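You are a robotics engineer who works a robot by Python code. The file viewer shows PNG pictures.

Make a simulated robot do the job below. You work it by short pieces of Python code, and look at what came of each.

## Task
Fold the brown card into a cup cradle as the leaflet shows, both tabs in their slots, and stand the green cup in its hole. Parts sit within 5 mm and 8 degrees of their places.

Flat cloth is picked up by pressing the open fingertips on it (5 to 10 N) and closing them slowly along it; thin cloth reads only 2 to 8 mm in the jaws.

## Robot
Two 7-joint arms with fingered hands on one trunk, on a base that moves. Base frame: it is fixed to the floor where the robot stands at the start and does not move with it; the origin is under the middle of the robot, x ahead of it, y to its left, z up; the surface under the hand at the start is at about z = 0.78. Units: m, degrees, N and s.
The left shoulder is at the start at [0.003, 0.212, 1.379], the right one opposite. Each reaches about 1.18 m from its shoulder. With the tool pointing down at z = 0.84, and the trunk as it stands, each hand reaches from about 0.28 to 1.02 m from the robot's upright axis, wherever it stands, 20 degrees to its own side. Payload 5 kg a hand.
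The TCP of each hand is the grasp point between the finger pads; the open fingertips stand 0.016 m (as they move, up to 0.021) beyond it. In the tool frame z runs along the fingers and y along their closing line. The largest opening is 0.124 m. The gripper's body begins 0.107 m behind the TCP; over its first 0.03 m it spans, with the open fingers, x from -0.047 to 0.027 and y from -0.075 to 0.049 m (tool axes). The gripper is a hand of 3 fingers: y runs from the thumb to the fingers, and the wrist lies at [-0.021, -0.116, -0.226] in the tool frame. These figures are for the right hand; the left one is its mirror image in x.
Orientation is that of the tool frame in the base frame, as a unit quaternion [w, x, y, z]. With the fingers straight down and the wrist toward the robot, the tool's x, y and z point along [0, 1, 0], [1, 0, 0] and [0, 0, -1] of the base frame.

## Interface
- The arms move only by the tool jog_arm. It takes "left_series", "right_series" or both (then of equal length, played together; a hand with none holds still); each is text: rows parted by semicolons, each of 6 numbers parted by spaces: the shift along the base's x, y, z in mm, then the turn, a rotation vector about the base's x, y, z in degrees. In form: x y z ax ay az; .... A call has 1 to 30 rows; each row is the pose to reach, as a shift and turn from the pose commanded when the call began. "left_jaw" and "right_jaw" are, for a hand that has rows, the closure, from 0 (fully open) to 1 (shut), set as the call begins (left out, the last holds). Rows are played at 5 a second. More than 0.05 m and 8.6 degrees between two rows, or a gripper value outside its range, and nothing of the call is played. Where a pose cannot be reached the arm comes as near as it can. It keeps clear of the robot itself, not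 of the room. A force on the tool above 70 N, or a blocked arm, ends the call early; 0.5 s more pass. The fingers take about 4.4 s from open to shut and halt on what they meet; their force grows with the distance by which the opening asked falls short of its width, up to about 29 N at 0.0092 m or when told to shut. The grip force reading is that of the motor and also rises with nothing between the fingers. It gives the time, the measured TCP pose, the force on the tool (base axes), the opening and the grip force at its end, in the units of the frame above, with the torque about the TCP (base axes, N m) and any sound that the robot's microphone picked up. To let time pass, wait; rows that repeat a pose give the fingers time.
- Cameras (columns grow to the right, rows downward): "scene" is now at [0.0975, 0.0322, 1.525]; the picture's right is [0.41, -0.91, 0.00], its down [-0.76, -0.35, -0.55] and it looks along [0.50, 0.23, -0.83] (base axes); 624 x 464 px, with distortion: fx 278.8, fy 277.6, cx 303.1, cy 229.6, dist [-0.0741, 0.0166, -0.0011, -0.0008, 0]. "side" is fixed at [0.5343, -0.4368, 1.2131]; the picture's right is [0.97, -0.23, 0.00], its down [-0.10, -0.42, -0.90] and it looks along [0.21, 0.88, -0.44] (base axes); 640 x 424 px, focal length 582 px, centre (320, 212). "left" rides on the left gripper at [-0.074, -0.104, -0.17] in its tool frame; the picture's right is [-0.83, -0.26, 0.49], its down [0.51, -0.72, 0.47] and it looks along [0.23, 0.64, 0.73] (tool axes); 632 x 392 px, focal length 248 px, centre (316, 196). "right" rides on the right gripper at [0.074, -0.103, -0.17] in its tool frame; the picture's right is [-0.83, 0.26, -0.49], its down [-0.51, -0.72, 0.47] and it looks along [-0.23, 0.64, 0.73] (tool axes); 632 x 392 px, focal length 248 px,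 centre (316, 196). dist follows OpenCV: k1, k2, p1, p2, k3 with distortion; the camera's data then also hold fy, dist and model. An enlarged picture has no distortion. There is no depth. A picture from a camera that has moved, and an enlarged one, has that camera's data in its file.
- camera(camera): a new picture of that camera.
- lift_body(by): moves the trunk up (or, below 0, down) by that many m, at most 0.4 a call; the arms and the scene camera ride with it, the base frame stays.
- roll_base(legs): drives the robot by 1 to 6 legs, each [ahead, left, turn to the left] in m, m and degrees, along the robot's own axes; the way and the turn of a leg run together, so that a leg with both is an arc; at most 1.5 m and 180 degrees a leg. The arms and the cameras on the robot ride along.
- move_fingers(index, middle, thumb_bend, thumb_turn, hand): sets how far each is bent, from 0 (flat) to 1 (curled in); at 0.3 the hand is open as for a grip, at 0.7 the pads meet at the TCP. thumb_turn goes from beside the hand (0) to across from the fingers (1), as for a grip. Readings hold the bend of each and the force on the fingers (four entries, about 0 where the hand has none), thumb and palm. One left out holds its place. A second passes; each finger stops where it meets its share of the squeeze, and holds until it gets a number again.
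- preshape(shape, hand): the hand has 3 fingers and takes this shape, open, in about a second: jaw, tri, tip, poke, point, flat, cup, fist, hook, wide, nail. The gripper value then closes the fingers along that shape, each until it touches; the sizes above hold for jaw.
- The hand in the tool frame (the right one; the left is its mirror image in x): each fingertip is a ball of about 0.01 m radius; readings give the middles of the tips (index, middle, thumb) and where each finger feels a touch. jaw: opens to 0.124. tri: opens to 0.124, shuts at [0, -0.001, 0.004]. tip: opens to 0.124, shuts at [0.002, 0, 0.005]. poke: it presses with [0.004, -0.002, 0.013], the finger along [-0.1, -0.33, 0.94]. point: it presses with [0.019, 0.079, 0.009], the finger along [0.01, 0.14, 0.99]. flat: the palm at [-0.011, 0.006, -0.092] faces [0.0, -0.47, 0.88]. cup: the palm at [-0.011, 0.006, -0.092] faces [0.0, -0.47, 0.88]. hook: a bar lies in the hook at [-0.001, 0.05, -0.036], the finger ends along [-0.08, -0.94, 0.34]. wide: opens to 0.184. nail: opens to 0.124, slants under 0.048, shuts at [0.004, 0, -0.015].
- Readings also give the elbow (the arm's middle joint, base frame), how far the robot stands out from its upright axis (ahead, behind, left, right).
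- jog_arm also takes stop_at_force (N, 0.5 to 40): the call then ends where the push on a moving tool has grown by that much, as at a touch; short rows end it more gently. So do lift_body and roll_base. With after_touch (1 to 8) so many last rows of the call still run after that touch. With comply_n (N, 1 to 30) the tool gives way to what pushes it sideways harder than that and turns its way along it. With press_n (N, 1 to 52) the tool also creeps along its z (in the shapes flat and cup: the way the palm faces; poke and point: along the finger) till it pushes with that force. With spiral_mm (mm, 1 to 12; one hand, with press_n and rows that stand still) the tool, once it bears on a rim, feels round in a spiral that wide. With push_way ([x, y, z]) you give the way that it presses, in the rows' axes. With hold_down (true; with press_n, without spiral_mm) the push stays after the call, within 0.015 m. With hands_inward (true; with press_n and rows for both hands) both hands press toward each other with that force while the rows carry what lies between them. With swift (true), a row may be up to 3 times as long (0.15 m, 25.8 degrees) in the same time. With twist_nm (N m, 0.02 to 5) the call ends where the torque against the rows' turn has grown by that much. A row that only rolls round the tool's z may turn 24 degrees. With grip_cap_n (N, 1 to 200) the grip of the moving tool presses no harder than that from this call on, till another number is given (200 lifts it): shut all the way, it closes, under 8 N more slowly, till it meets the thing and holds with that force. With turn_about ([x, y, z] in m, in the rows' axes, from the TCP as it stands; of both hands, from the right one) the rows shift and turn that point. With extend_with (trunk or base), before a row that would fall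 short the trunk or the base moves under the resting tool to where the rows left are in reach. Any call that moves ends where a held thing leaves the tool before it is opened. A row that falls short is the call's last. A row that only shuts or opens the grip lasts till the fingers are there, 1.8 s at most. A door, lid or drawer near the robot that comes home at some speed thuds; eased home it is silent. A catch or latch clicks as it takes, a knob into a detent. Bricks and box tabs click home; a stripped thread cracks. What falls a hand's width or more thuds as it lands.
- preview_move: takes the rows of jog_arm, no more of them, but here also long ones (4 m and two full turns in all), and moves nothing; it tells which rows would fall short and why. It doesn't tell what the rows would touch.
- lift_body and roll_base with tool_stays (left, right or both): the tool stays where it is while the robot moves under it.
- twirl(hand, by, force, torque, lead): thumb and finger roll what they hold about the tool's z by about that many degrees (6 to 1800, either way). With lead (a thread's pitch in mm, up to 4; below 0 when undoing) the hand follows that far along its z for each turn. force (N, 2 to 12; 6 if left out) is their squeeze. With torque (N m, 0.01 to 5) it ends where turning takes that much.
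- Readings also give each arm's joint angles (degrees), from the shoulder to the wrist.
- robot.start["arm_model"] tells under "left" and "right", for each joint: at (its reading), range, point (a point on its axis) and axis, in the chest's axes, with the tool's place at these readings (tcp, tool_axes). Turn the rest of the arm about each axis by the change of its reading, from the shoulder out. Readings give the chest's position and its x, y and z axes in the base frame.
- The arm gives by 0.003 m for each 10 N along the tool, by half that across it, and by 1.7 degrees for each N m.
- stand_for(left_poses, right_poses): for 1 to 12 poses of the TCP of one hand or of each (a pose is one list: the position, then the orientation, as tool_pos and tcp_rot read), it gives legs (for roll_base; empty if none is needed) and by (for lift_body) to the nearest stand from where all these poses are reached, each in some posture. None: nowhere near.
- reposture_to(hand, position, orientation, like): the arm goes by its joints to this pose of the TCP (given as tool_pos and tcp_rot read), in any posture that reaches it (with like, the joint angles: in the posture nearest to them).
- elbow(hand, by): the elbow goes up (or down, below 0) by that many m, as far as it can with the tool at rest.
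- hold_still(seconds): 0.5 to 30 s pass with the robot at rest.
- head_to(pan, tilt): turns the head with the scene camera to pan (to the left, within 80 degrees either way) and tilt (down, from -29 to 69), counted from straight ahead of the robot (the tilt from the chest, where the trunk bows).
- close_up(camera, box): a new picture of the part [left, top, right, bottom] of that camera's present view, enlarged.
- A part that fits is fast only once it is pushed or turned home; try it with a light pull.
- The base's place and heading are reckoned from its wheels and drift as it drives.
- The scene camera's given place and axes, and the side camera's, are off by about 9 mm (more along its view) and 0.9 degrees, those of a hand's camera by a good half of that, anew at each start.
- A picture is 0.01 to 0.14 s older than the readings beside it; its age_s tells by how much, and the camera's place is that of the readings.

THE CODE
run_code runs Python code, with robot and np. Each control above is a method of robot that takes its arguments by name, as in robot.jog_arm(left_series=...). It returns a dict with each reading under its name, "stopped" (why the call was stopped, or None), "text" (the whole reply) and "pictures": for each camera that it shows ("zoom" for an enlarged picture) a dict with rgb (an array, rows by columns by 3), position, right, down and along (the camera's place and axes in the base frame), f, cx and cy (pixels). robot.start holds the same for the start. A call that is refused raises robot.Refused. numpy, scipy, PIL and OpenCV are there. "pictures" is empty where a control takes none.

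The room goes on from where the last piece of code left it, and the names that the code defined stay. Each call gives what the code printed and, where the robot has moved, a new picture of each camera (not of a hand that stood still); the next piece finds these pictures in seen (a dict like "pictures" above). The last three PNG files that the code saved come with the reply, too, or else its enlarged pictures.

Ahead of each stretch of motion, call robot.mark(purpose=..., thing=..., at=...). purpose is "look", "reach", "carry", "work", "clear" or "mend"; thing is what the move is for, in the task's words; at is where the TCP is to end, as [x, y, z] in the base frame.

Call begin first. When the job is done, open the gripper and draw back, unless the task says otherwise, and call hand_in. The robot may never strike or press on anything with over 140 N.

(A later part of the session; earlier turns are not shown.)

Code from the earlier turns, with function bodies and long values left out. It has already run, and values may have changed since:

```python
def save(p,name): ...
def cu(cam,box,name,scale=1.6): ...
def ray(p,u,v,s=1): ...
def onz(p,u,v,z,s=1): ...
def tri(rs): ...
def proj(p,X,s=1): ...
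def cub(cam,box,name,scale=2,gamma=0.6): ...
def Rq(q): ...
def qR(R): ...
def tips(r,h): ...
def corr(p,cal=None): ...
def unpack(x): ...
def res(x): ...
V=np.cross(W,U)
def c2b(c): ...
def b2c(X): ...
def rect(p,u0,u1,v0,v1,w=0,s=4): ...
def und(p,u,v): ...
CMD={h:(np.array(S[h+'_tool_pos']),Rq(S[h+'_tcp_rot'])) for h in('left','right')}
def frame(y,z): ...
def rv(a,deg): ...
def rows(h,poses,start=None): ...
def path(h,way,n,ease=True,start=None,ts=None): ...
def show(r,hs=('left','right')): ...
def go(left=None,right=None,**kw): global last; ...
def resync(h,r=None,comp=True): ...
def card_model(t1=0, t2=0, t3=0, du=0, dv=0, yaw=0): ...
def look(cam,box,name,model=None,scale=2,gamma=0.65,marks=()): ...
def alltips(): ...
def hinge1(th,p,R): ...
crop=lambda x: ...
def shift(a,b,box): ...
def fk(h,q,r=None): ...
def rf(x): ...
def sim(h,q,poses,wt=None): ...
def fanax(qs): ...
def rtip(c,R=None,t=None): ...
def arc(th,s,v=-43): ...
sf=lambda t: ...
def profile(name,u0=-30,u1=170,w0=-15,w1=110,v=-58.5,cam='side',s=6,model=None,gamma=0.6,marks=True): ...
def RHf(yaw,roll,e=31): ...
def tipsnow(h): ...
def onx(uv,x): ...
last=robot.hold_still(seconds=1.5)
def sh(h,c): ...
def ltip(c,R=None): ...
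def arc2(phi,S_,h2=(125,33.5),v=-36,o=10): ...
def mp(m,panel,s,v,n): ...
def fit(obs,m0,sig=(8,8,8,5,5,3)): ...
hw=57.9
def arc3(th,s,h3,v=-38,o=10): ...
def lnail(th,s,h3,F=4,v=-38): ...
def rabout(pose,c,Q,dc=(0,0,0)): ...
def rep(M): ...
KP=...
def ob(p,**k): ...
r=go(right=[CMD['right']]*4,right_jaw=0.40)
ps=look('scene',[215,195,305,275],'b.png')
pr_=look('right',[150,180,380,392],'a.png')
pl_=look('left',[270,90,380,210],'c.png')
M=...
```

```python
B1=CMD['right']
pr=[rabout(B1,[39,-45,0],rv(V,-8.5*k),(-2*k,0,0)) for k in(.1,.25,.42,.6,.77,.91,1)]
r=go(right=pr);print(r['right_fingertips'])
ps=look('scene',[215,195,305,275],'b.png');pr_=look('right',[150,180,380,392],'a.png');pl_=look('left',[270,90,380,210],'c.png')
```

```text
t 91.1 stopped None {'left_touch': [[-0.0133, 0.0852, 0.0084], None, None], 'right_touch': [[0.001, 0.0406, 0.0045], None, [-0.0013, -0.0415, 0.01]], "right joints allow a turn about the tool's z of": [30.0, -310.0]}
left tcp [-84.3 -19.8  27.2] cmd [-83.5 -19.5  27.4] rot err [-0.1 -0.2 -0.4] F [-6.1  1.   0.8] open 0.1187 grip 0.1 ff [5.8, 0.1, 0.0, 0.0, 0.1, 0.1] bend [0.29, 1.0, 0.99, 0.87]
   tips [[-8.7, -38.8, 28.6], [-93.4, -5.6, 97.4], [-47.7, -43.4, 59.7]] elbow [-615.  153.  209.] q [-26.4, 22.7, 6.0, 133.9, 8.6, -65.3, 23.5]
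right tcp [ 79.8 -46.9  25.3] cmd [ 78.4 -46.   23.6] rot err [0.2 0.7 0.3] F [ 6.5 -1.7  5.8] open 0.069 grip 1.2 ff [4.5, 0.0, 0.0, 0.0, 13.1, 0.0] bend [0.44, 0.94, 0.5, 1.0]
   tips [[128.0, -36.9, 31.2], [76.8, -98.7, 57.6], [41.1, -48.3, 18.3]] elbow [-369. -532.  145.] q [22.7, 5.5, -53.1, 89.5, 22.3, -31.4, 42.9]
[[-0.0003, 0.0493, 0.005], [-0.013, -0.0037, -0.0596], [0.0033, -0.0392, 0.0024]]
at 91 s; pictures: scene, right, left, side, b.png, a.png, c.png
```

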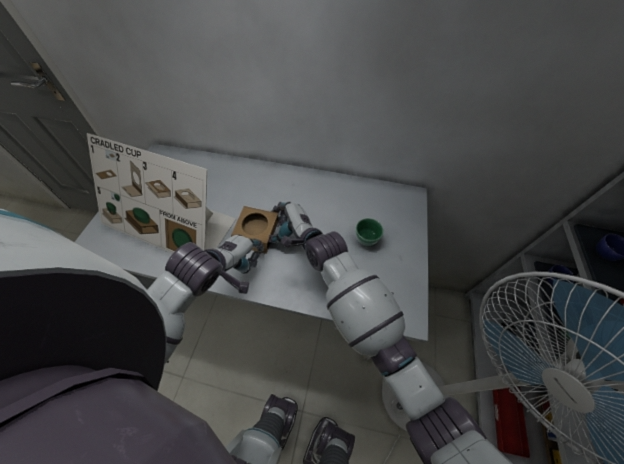

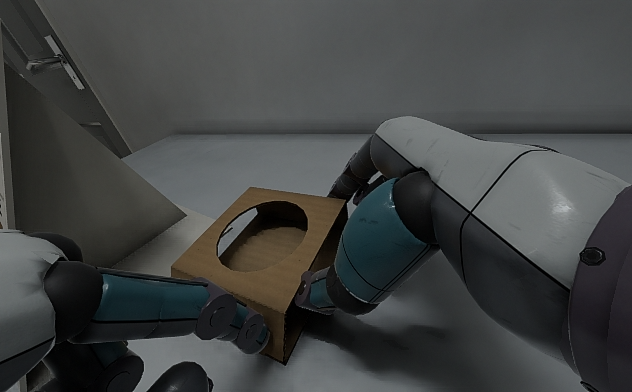

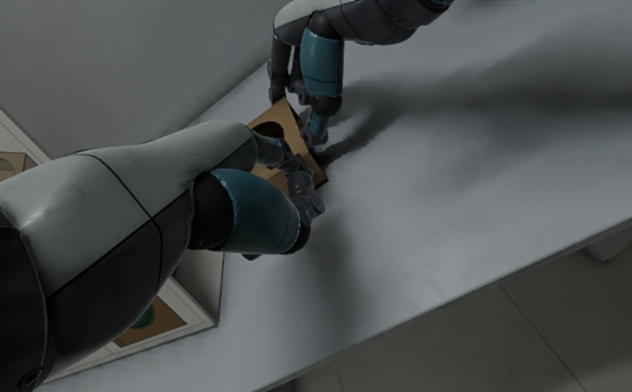

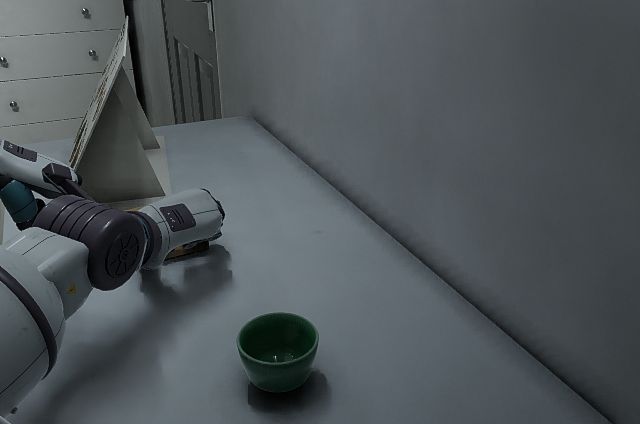

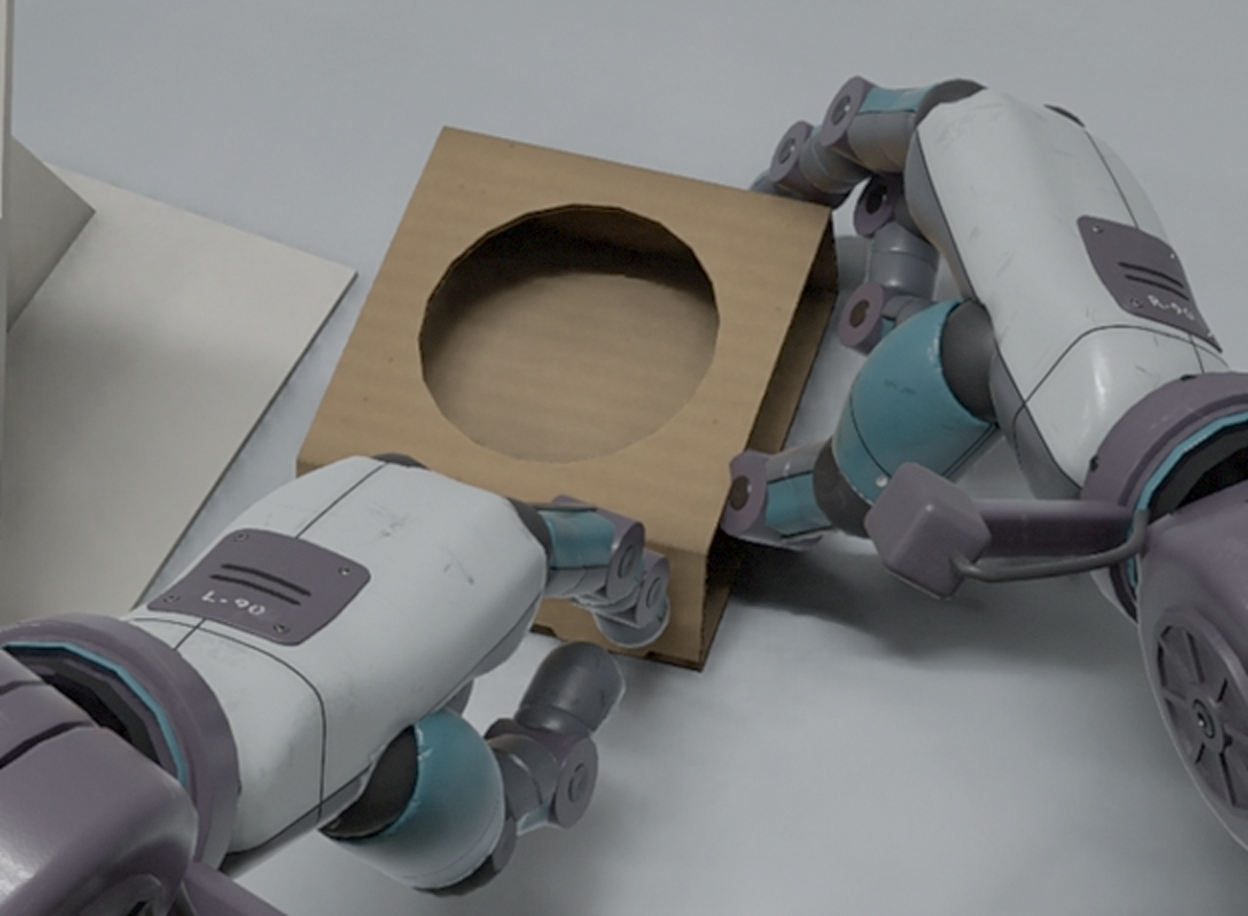

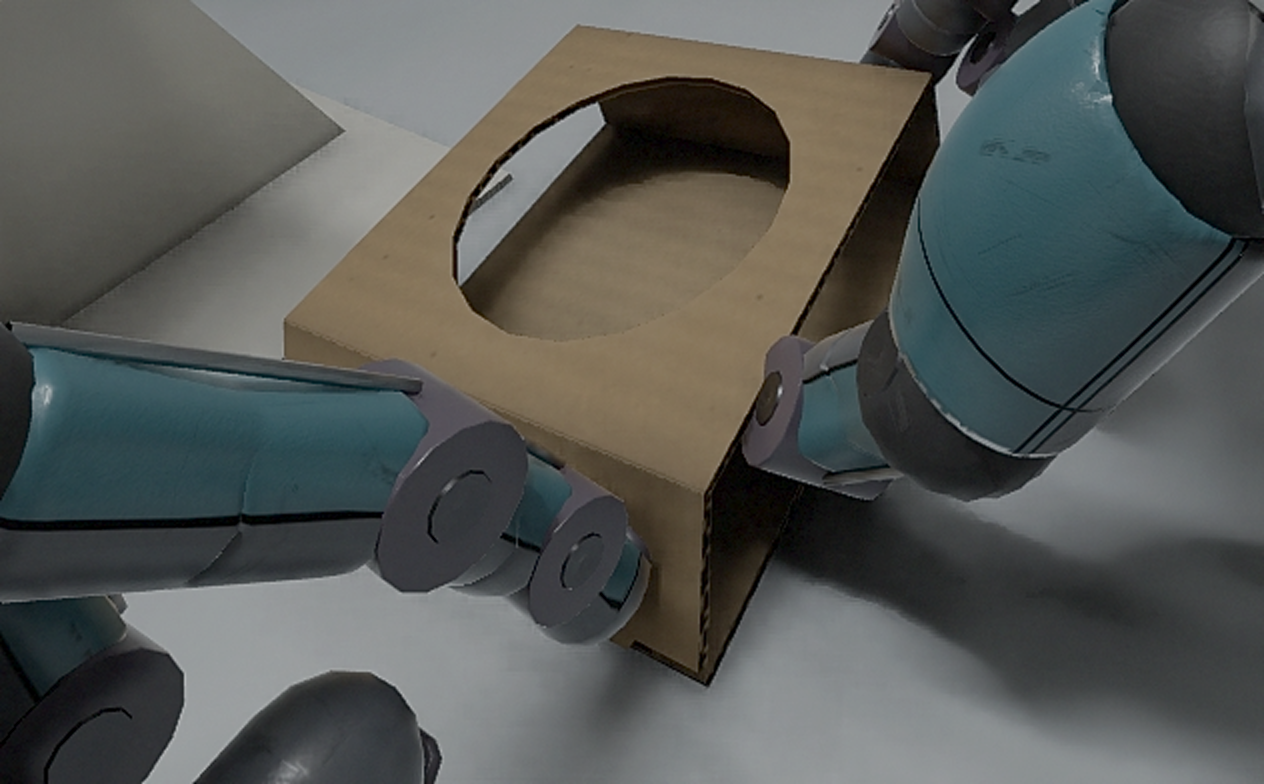

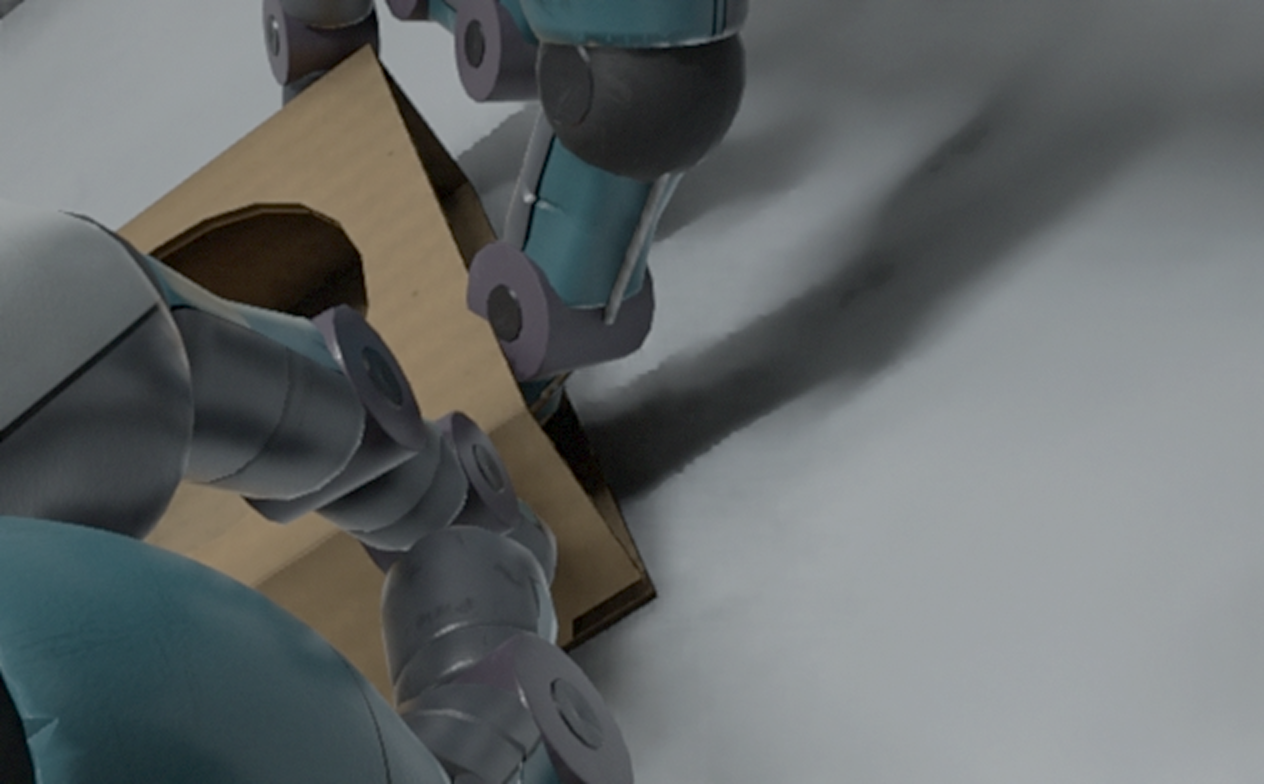

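```python
_cm=card_model
def XF(m):
    Q=rv([0,0,1],m[5])@rv([0,-1,0],m[6] if len(m)>6 else 0)@rv([1,0,0],m[7] if len(m)>7 else 0)
    return lambda x:(np.array(x)+[0,0,3])@Q.T+[m[3],m[4],-3]
def card_model(*m):
    m=list(m)+[0]*(7-len(m));L,fs=_cm(*m[:3]);f=XF(m);return [f(l) for l in L],fs
def mp(m,panel,s,v,n):
    a=0;o=np.array([0,0,-1.5])
    for i,l in enumerate((124.4,35,110.8)[:panel]): o=o+l*np.array([np.cos(a),0,np.sin(a)]);a+=np.radians(m[i])
    return XF(m)(o+[s*np.cos(a)-n*np.sin(a),v,s*np.sin(a)+n*np.cos(a)])
M=fit(ob(ps,sR=(696,658),h2L=(444,126),h2R=(831,207),h3L=(299,455),h3R=(705,551),bR=(699,669),h1R=(835,291))+ob(pr_,h2L=(578,25),h2R=(930,72),bR=(707,683),h3L=(285,321),h3R=(703,493),sR=(698,671),h1L=(607,123))+ob(pl_,sR=(641,577),h2R=(369,44),bR=(655,593),h3R=(526,408),h1R=(468,181)),np.r_[M[:6],2],(12,12,12,5,5,3,5));rep(M)
look('side',[150,215,240,285],'c.png',M);look('right',[240,315,310,375],'a.png');look('left',[300,160,340,200],'b.png');
```

```text
[ 80.2 100.5  56.9  -4.    4.5  -0.7   3.4] [ 0.3 -0.1  0.8 -0.4  0.2 -0.6  0.3 -1.1  1.7 -0.5  1.  -0.5  0.  -0.7  1.4  1.5  0.2  1.9  0.1 -0.3  0.3  0.4  0.2  0.8  0.2  0.2  0.4 -0.   0.7 -1.3 -1.4
 -1.  -1.  -1.7 -1.7 -0.9 -0.8 -1.  -0.9]
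h3 [ 13.0445 -33.7048  32.7819] tab [ -4.6929 -33.495    0.8822] slot [  9.0129 -33.6571  -0.7062] under T at thumb [ 37.6516 -53.8972  33.0263]
left [array([  0.8792, -33.6282,  19.2114])]
right [array([119.2106, -37.5199,  30.7621]), array([ 40.2238, -46.3551,   9.3384])]
at 91 s; pictures: c.png, a.png, b.png
```

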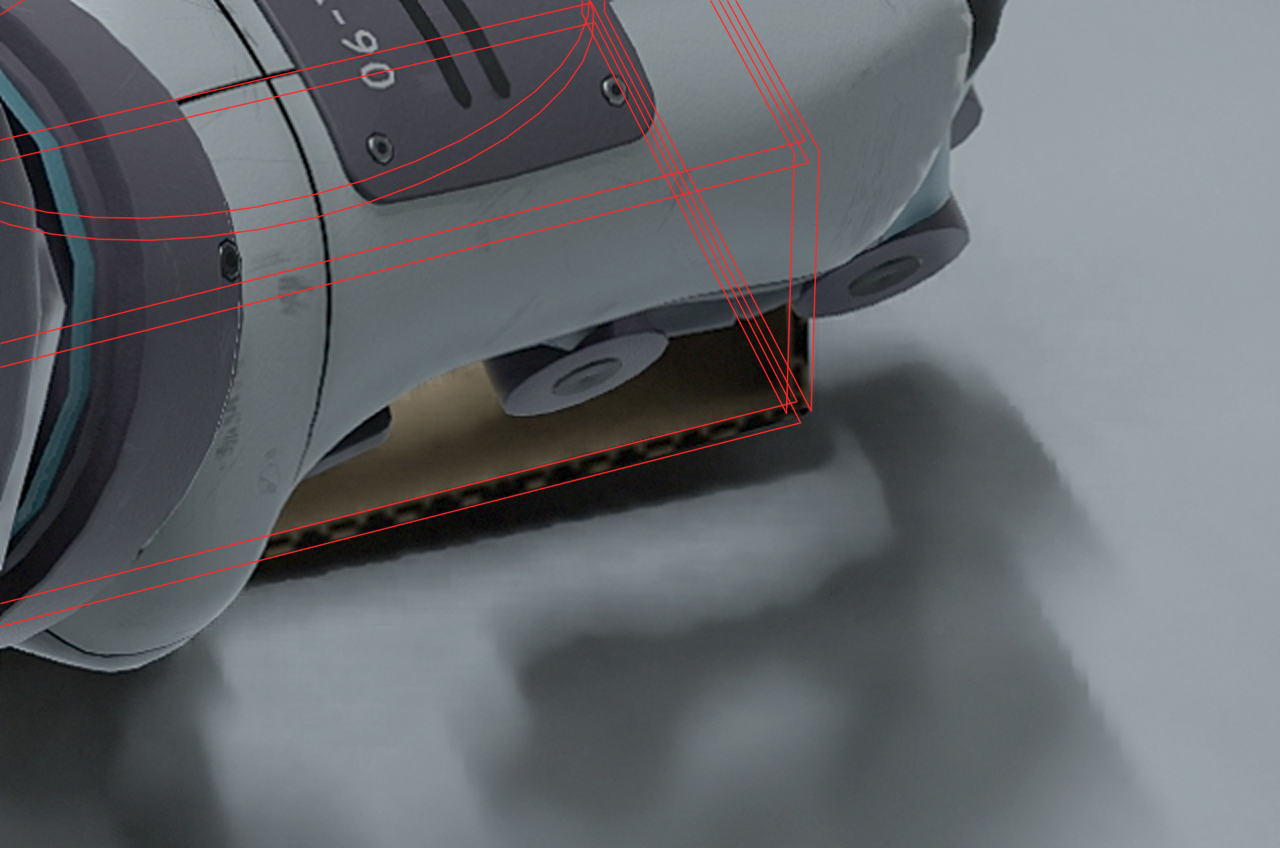

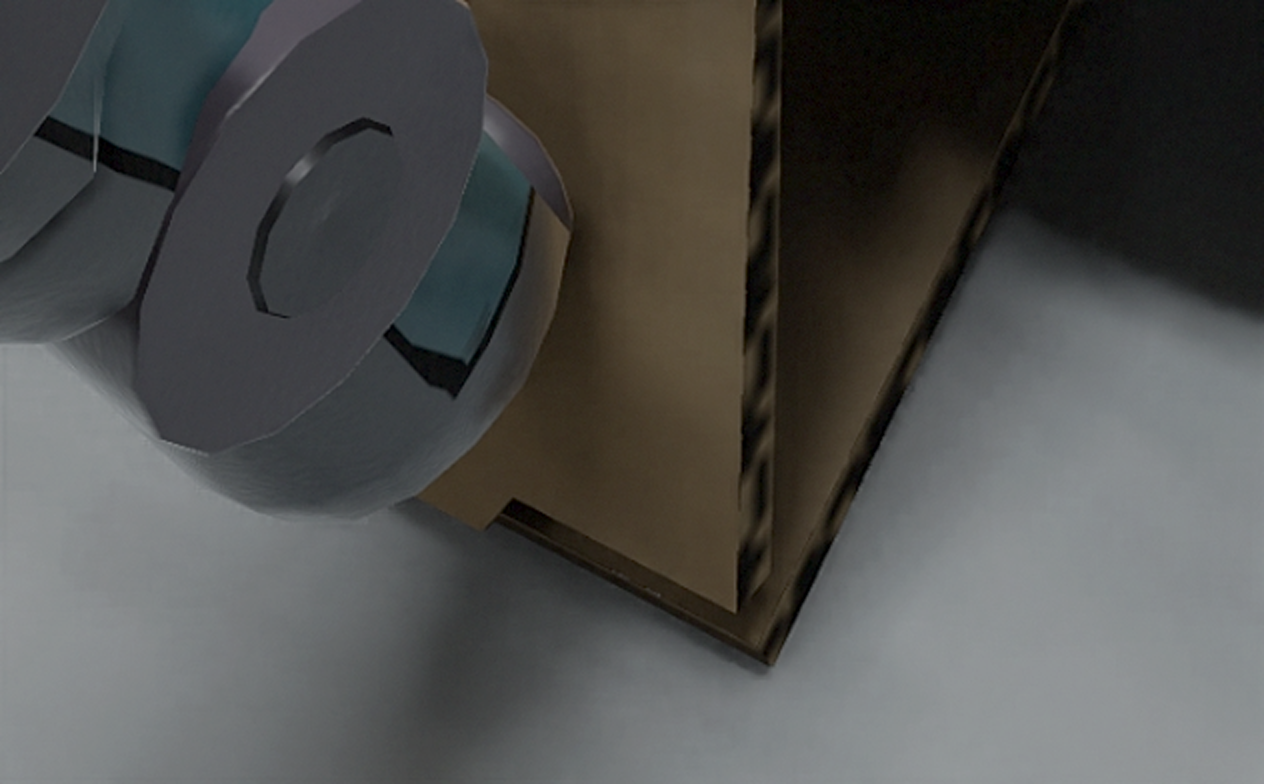

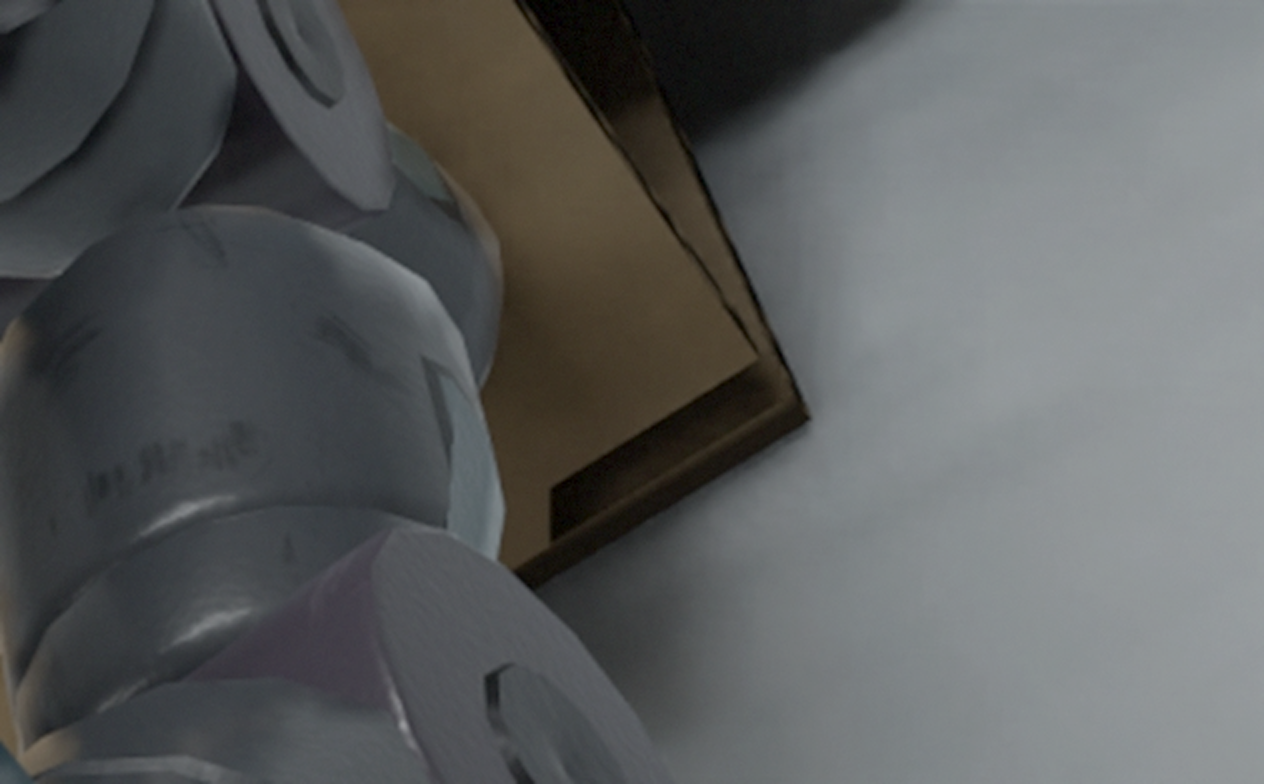

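```python
dl=[(-0.5,-1.5),(-1.3,-3.7),(-2.1,-6),(-2.4,-7.5),(-1.5,-7.4),(-0.2,-6.9),(1.1,-6.4),(2.3,-6),(3.3,-5.7),(3.8,-5.5)]
dr=[0,0,0,0,0.5,2,4,6,7.6,8.5]
r=go(left=[sh('left',[a,0,b]) for a,b in dl],right=[sh('right',[0,-0.15*d,-d]) for d in dr]);print(r['right_fingertips'])
ps=look('scene',[215,195,305,275],'b.png');pr_=look('right',[150,180,380,392],'a.png');pl_=look('left',[270,90,380,210],'c.png')
```

```text
t 93.4 stopped None {'left_touch': [[-0.0141, 0.0857, 0.0074], None, None], 'right_touch': [[0.0008, 0.0461, 0.0005], None, [0.0007, -0.0414, 0.013]], "left joints allow a turn about the tool's z of": [240.0, -40.0], "right joints allow a turn about the tool's z of": [30.0, -310.0]}
left tcp [-81.4 -20.6  25.6] cmd [-79.7 -19.5  21.9] rot err [-0.2 -1.4 -0.3] F [-9.2  1.2  8.7] open 0.1187 grip 0.1 ff [12.4, 0.0, 0.0, 0.0, 0.0, 0.0] bend [0.29, 1.0, 0.99, 0.87]
   tips [[-5.8, -40.0, 26.7], [-91.9, -6.3, 95.6], [-45.4, -44.1, 58.9]] elbow [-618.  152.  210.] q [-26.6, 22.3, 6.0, 133.3, 8.0, -63.5, 23.5]
right tcp [ 80.7 -48.2  20. ] cmd [ 78.4 -47.3  15.1] rot err [0.2 1.3 0.4] F [ 8.8 -3.  11.8] open 0.0711 grip 0.4 ff [8.6, 0.0, 0.0, 0.0, 19.0, 0.1] bend [0.42, 0.94, 0.51, 0.99]
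   tips [[131.6, -39.5, 25.5], [78.1, -100.0, 52.3], [42.2, -46.3, 15.7]] elbow [-366. -532.  143.] q [23.1, 5.8, -53.5, 88.7, 23.5, -31.1, 42.7]
[[-0.0019, 0.0517, 0.004], [-0.013, -0.0037, -0.0596], [0.0071, -0.038, 0.0031]]
at 93 s; pictures: scene, right, side, b.png, a.png, c.png
```

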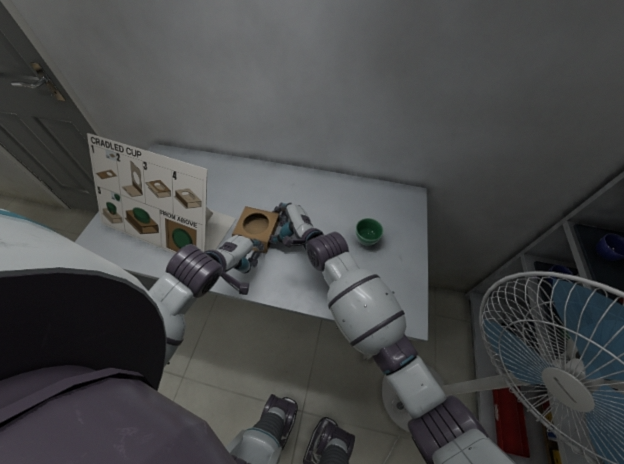

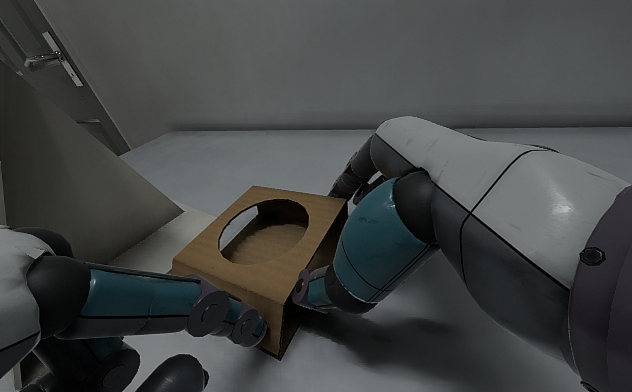

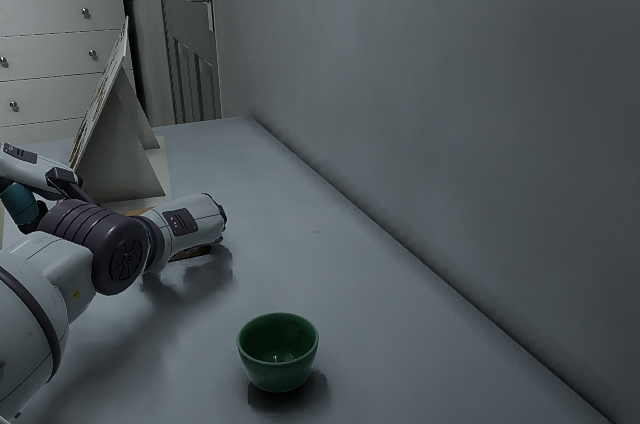

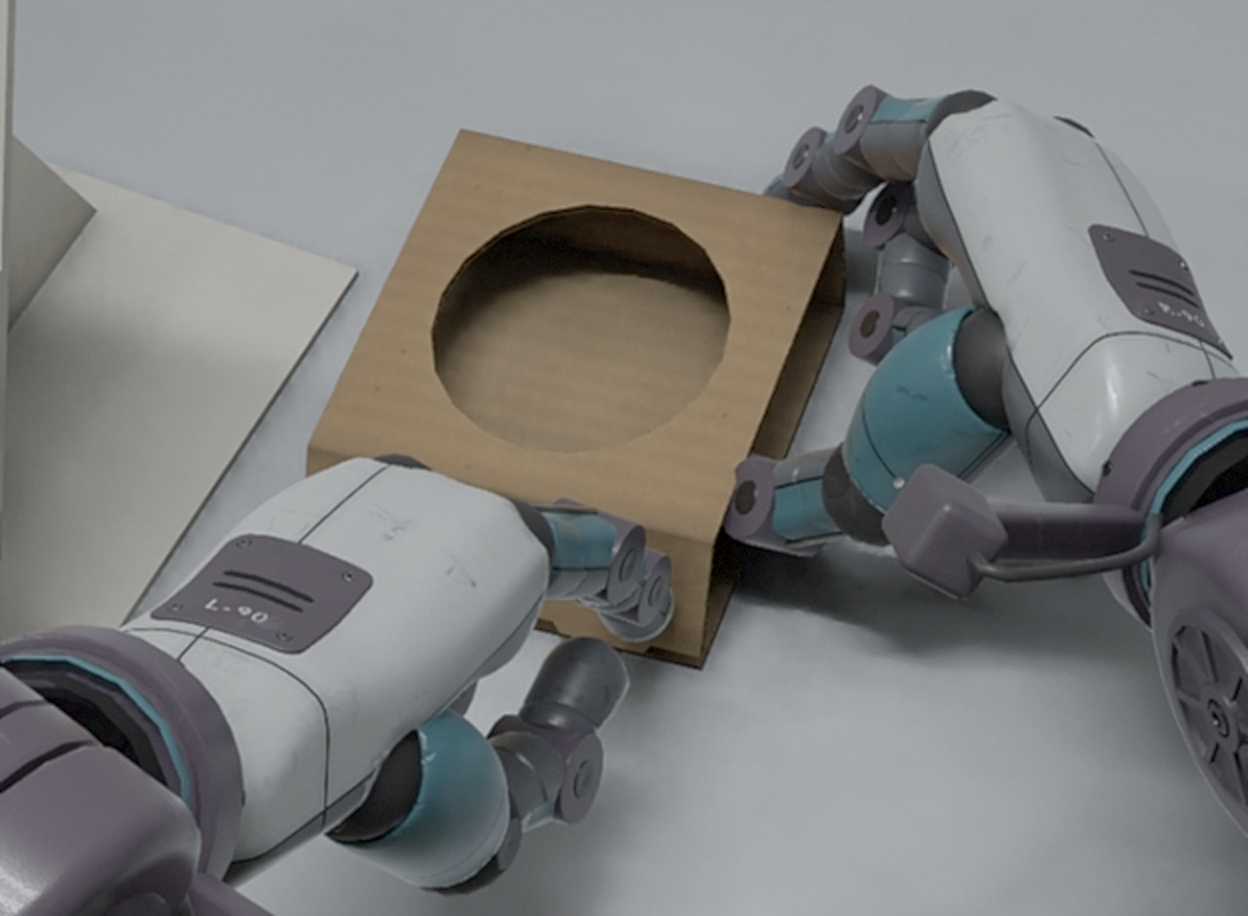

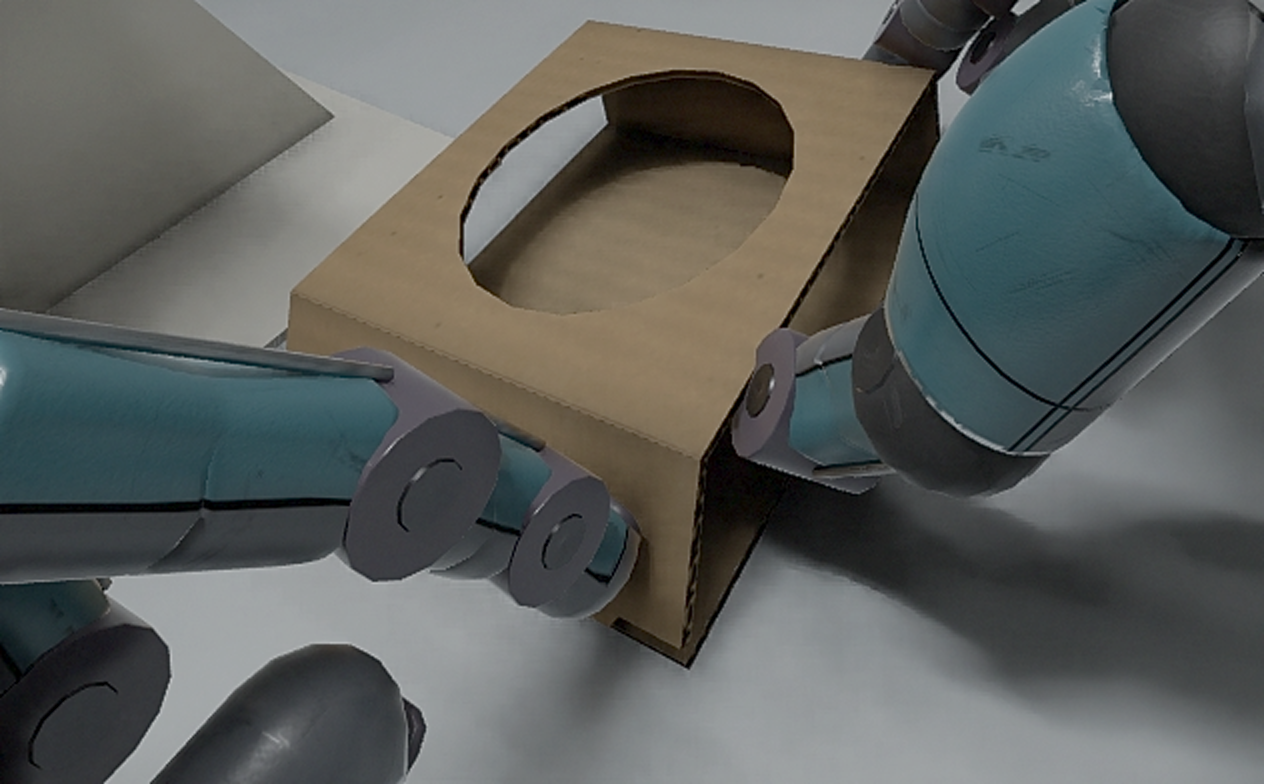

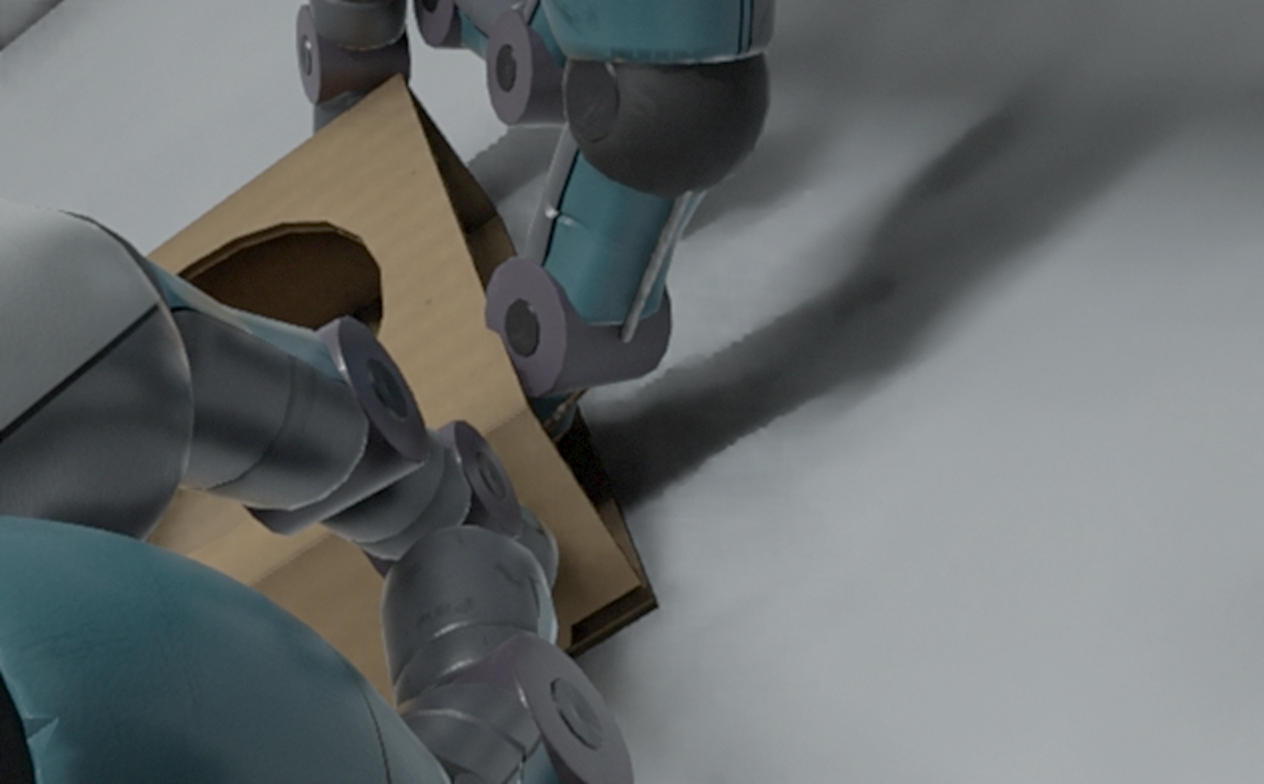

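```python
dl=[(0,1.5),(0,3.5),(0.2,5.5),(0.7,7.3),(1.4,8.8),(2,9.8),(2.5,10.3)]
r=go(left=[sh('left',[a,0,b]) for a,b in dl])
ps=look('scene',[215,195,305,275],'b.png');pr_=look('right',[150,180,380,392],'a.png');pl_=look('left',[270,90,380,210],'c.png')
```

```text
t 95.2 stopped None {'left_touch': [[-0.0147, 0.0874, 0.0071], None, None], 'right_touch': [[0.001, 0.0459, 0.0004], None, [0.0011, -0.0408, 0.0131]], "left joints allow a turn about the tool's z of": [250.0, -40.0]}
left tcp [-78.9 -20.7  32.2] cmd [-77.2 -19.5  32.2] rot err [-0.2 -0.1 -0.4] F [-8.5 -0.4  1.5] open 0.0 grip 0.0 ff [8.0, 0.0, 0.0, 0.0, 0.0, 0.0] bend [0.28, 1.0, 0.99, 0.87]
   tips [[-1.6, -40.5, 32.6], [-87.8, -6.5, 102.4], [-42.2, -44.4, 64.7]] elbow [-608.  155.  208.] q [-25.5, 23.0, 6.0, 134.0, 9.1, -66.3, 23.4]
right tcp [ 80.8 -48.1  20. ] cmd [ 78.4 -47.3  15.1] rot err [0.2 1.3 0.4] F [ 7.7 -3.9 11.7] open 0.0711 grip 0.8 ff [7.8, 0.1, 0.1, 0.0, 18.3, 0.0] bend [0.42, 0.94, 0.5, 0.99]
   tips [[132.2, -38.8, 25.3], [78.2, -99.9, 52.3], [42.3, -46.3, 15.7]] elbow [-365. -533.  142.] q [23.1, 5.8, -53.5, 88.7, 23.4, -31.1, 42.7]
at 95 s; pictures: scene, left, side, b.png, a.png, c.png
```

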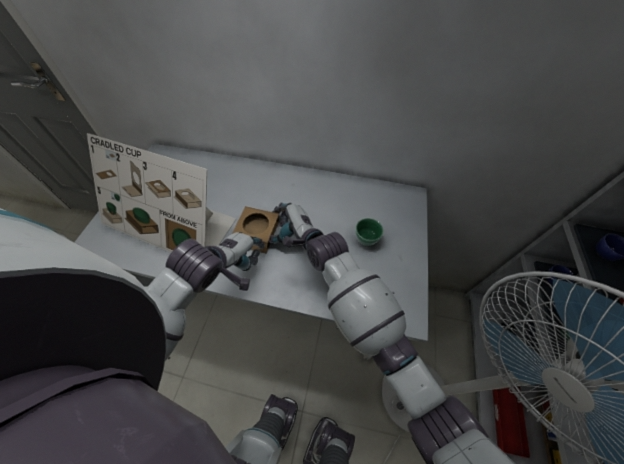

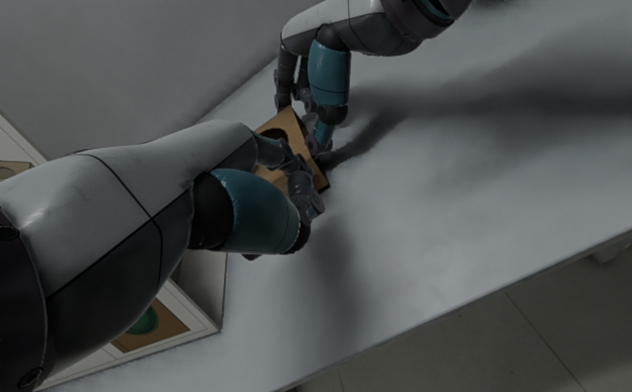

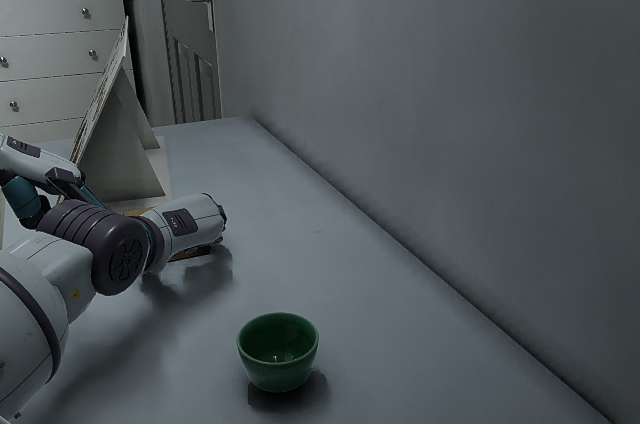

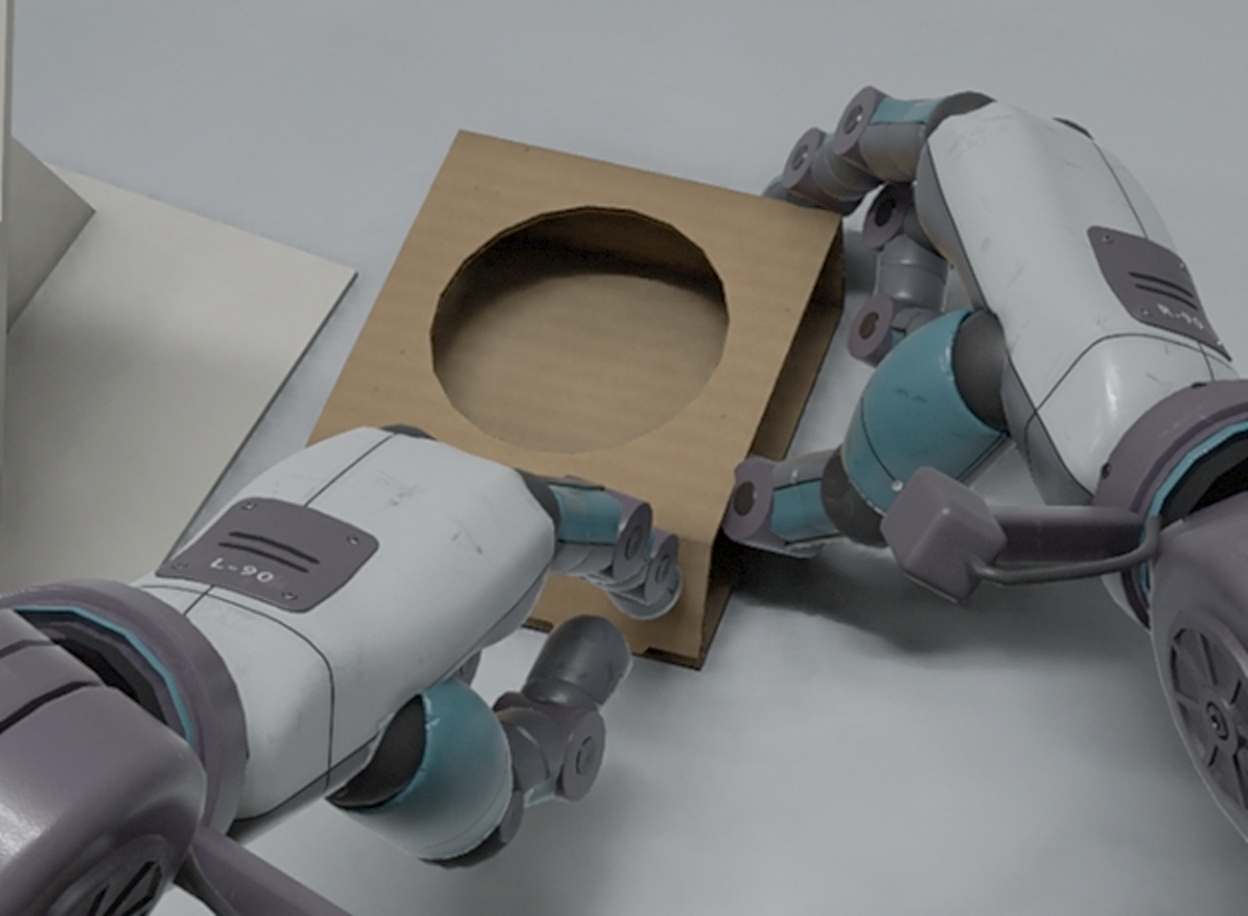

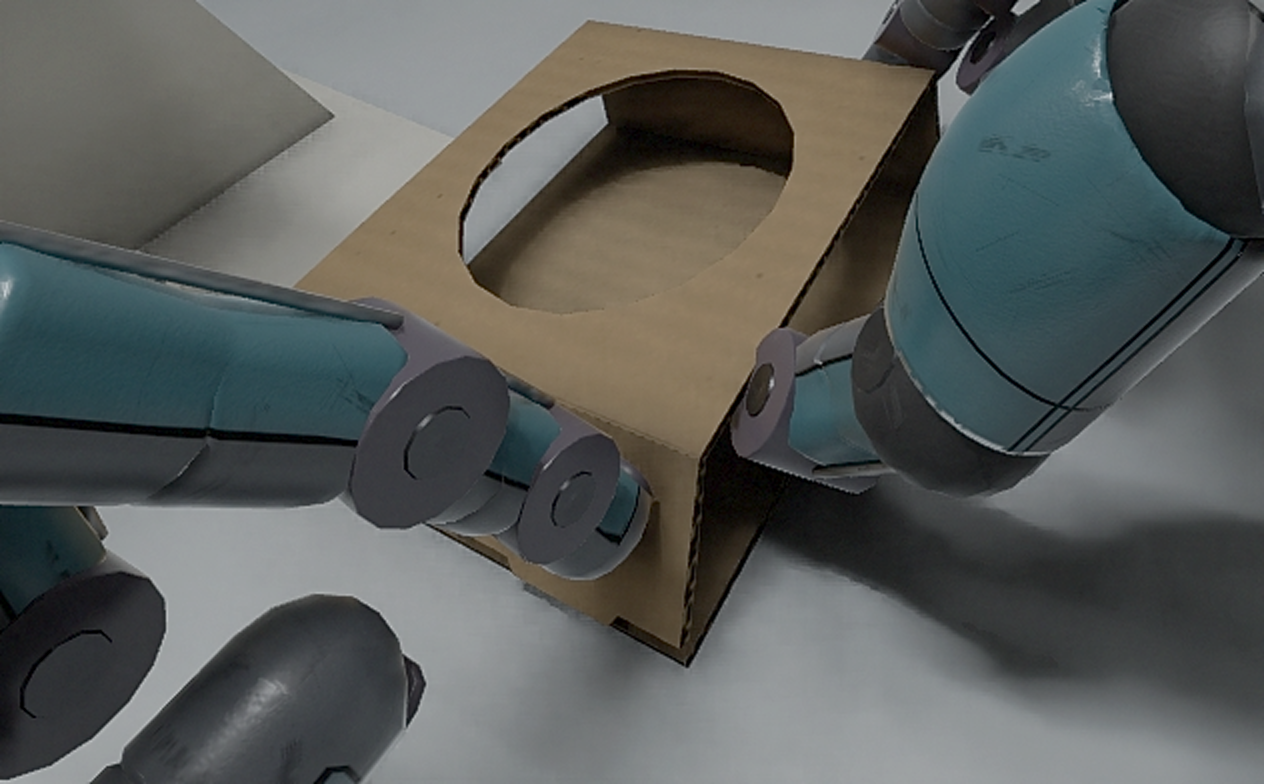

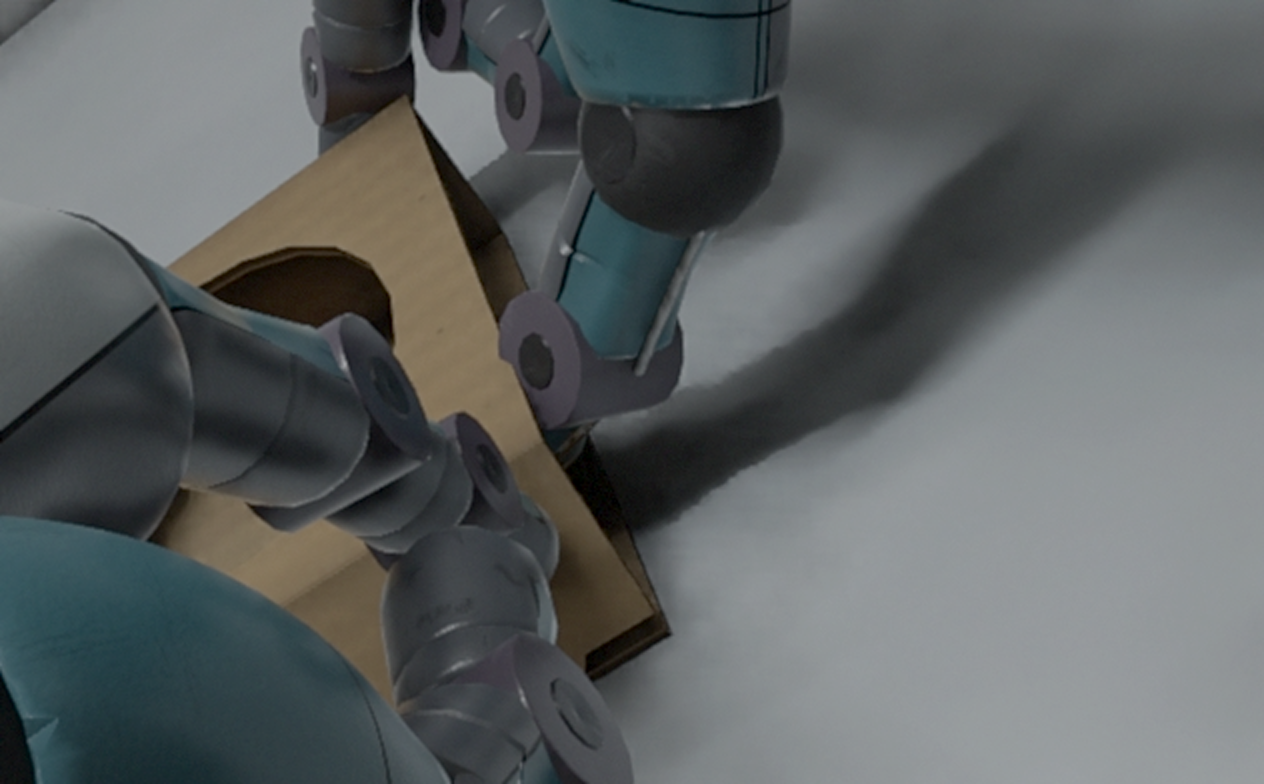

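```python
dl=[(-1.0,-1.5),(-2.6,-3.8),(-4.5,-6.5),(-6.5,-9.3),(-8.5,-12),(-10.3,-14.7),(-11.7,-17),(-12.4,-18.5)]
robot.mark(purpose='mend',thing='brown card',at=sh('left',[-12.4,0,-18.5])[0].tolist())
r=go(left=[sh('left',[a,0.1*-b,b]) for a,b in dl])
ps=look('scene',[215,195,305,275],'b.png');pr_=look('right',[150,180,380,392],'a.png');pl_=look('left',[270,90,380,210],'c.png');rep(M)
```

```text
t 97.2 stopped None {'left_touch': [[-0.014, 0.0848, 0.0072], None, None], 'right_touch': [[0.001, 0.0444, 0.0042], None, [-0.0003, -0.0402, 0.0134]], "left joints allow a turn about the tool's z of": [230.0, -40.0]}
left tcp [-88.4 -19.4  16.1] cmd [-89.6 -17.6  13.7] rot err [-0.3 -1.1 -0.4] F [-3.   0.5  3.7] open 0.1188 grip 0.0 ff [4.3, 0.0, 0.0, 0.0, 0.0, 0.1] bend [0.29, 1.0, 0.99, 0.87]
   tips [[-12.6, -38.6, 17.4], [-98.5, -5.0, 86.1], [-52.3, -43.0, 49.3]] elbow [-625.  152.  218.] q [-27.8, 22.0, 6.0, 132.9, 7.7, -62.0, 23.2]
right tcp [ 80.4 -48.   20. ] cmd [ 78.4 -47.3  15.1] rot err [0.3 1.1 0.5] F [ 5.3 -4.2 12.9] open 0.0704 grip 0.6 ff [4.9, 0.0, 0.0, 0.0, 15.0, 0.0] bend [0.43, 0.94, 0.51, 0.99]
   tips [[129.6, -37.9, 24.9], [77.7, -99.9, 52.3], [41.9, -46.2, 15.6]] elbow [-367. -532.  144.] q [23.0, 5.8, -53.4, 88.9, 23.2, -30.9, 42.7]
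h3 [ 13.0445 -33.7048  32.7819] tab [ -4.6929 -33.495    0.8822] slot [  9.0129 -33.6571  -0.7062] under T at thumb [ 37.6516 -53.8972  33.0263]
left [array([ -3.5417, -34.0083,  10.6546])]
right [array([123.5138, -38.231 ,  26.1421]), array([ 41.881 , -44.2855,   2.8415])]
at 97 s; pictures: scene, left, side, b.png, a.png, c.png
```

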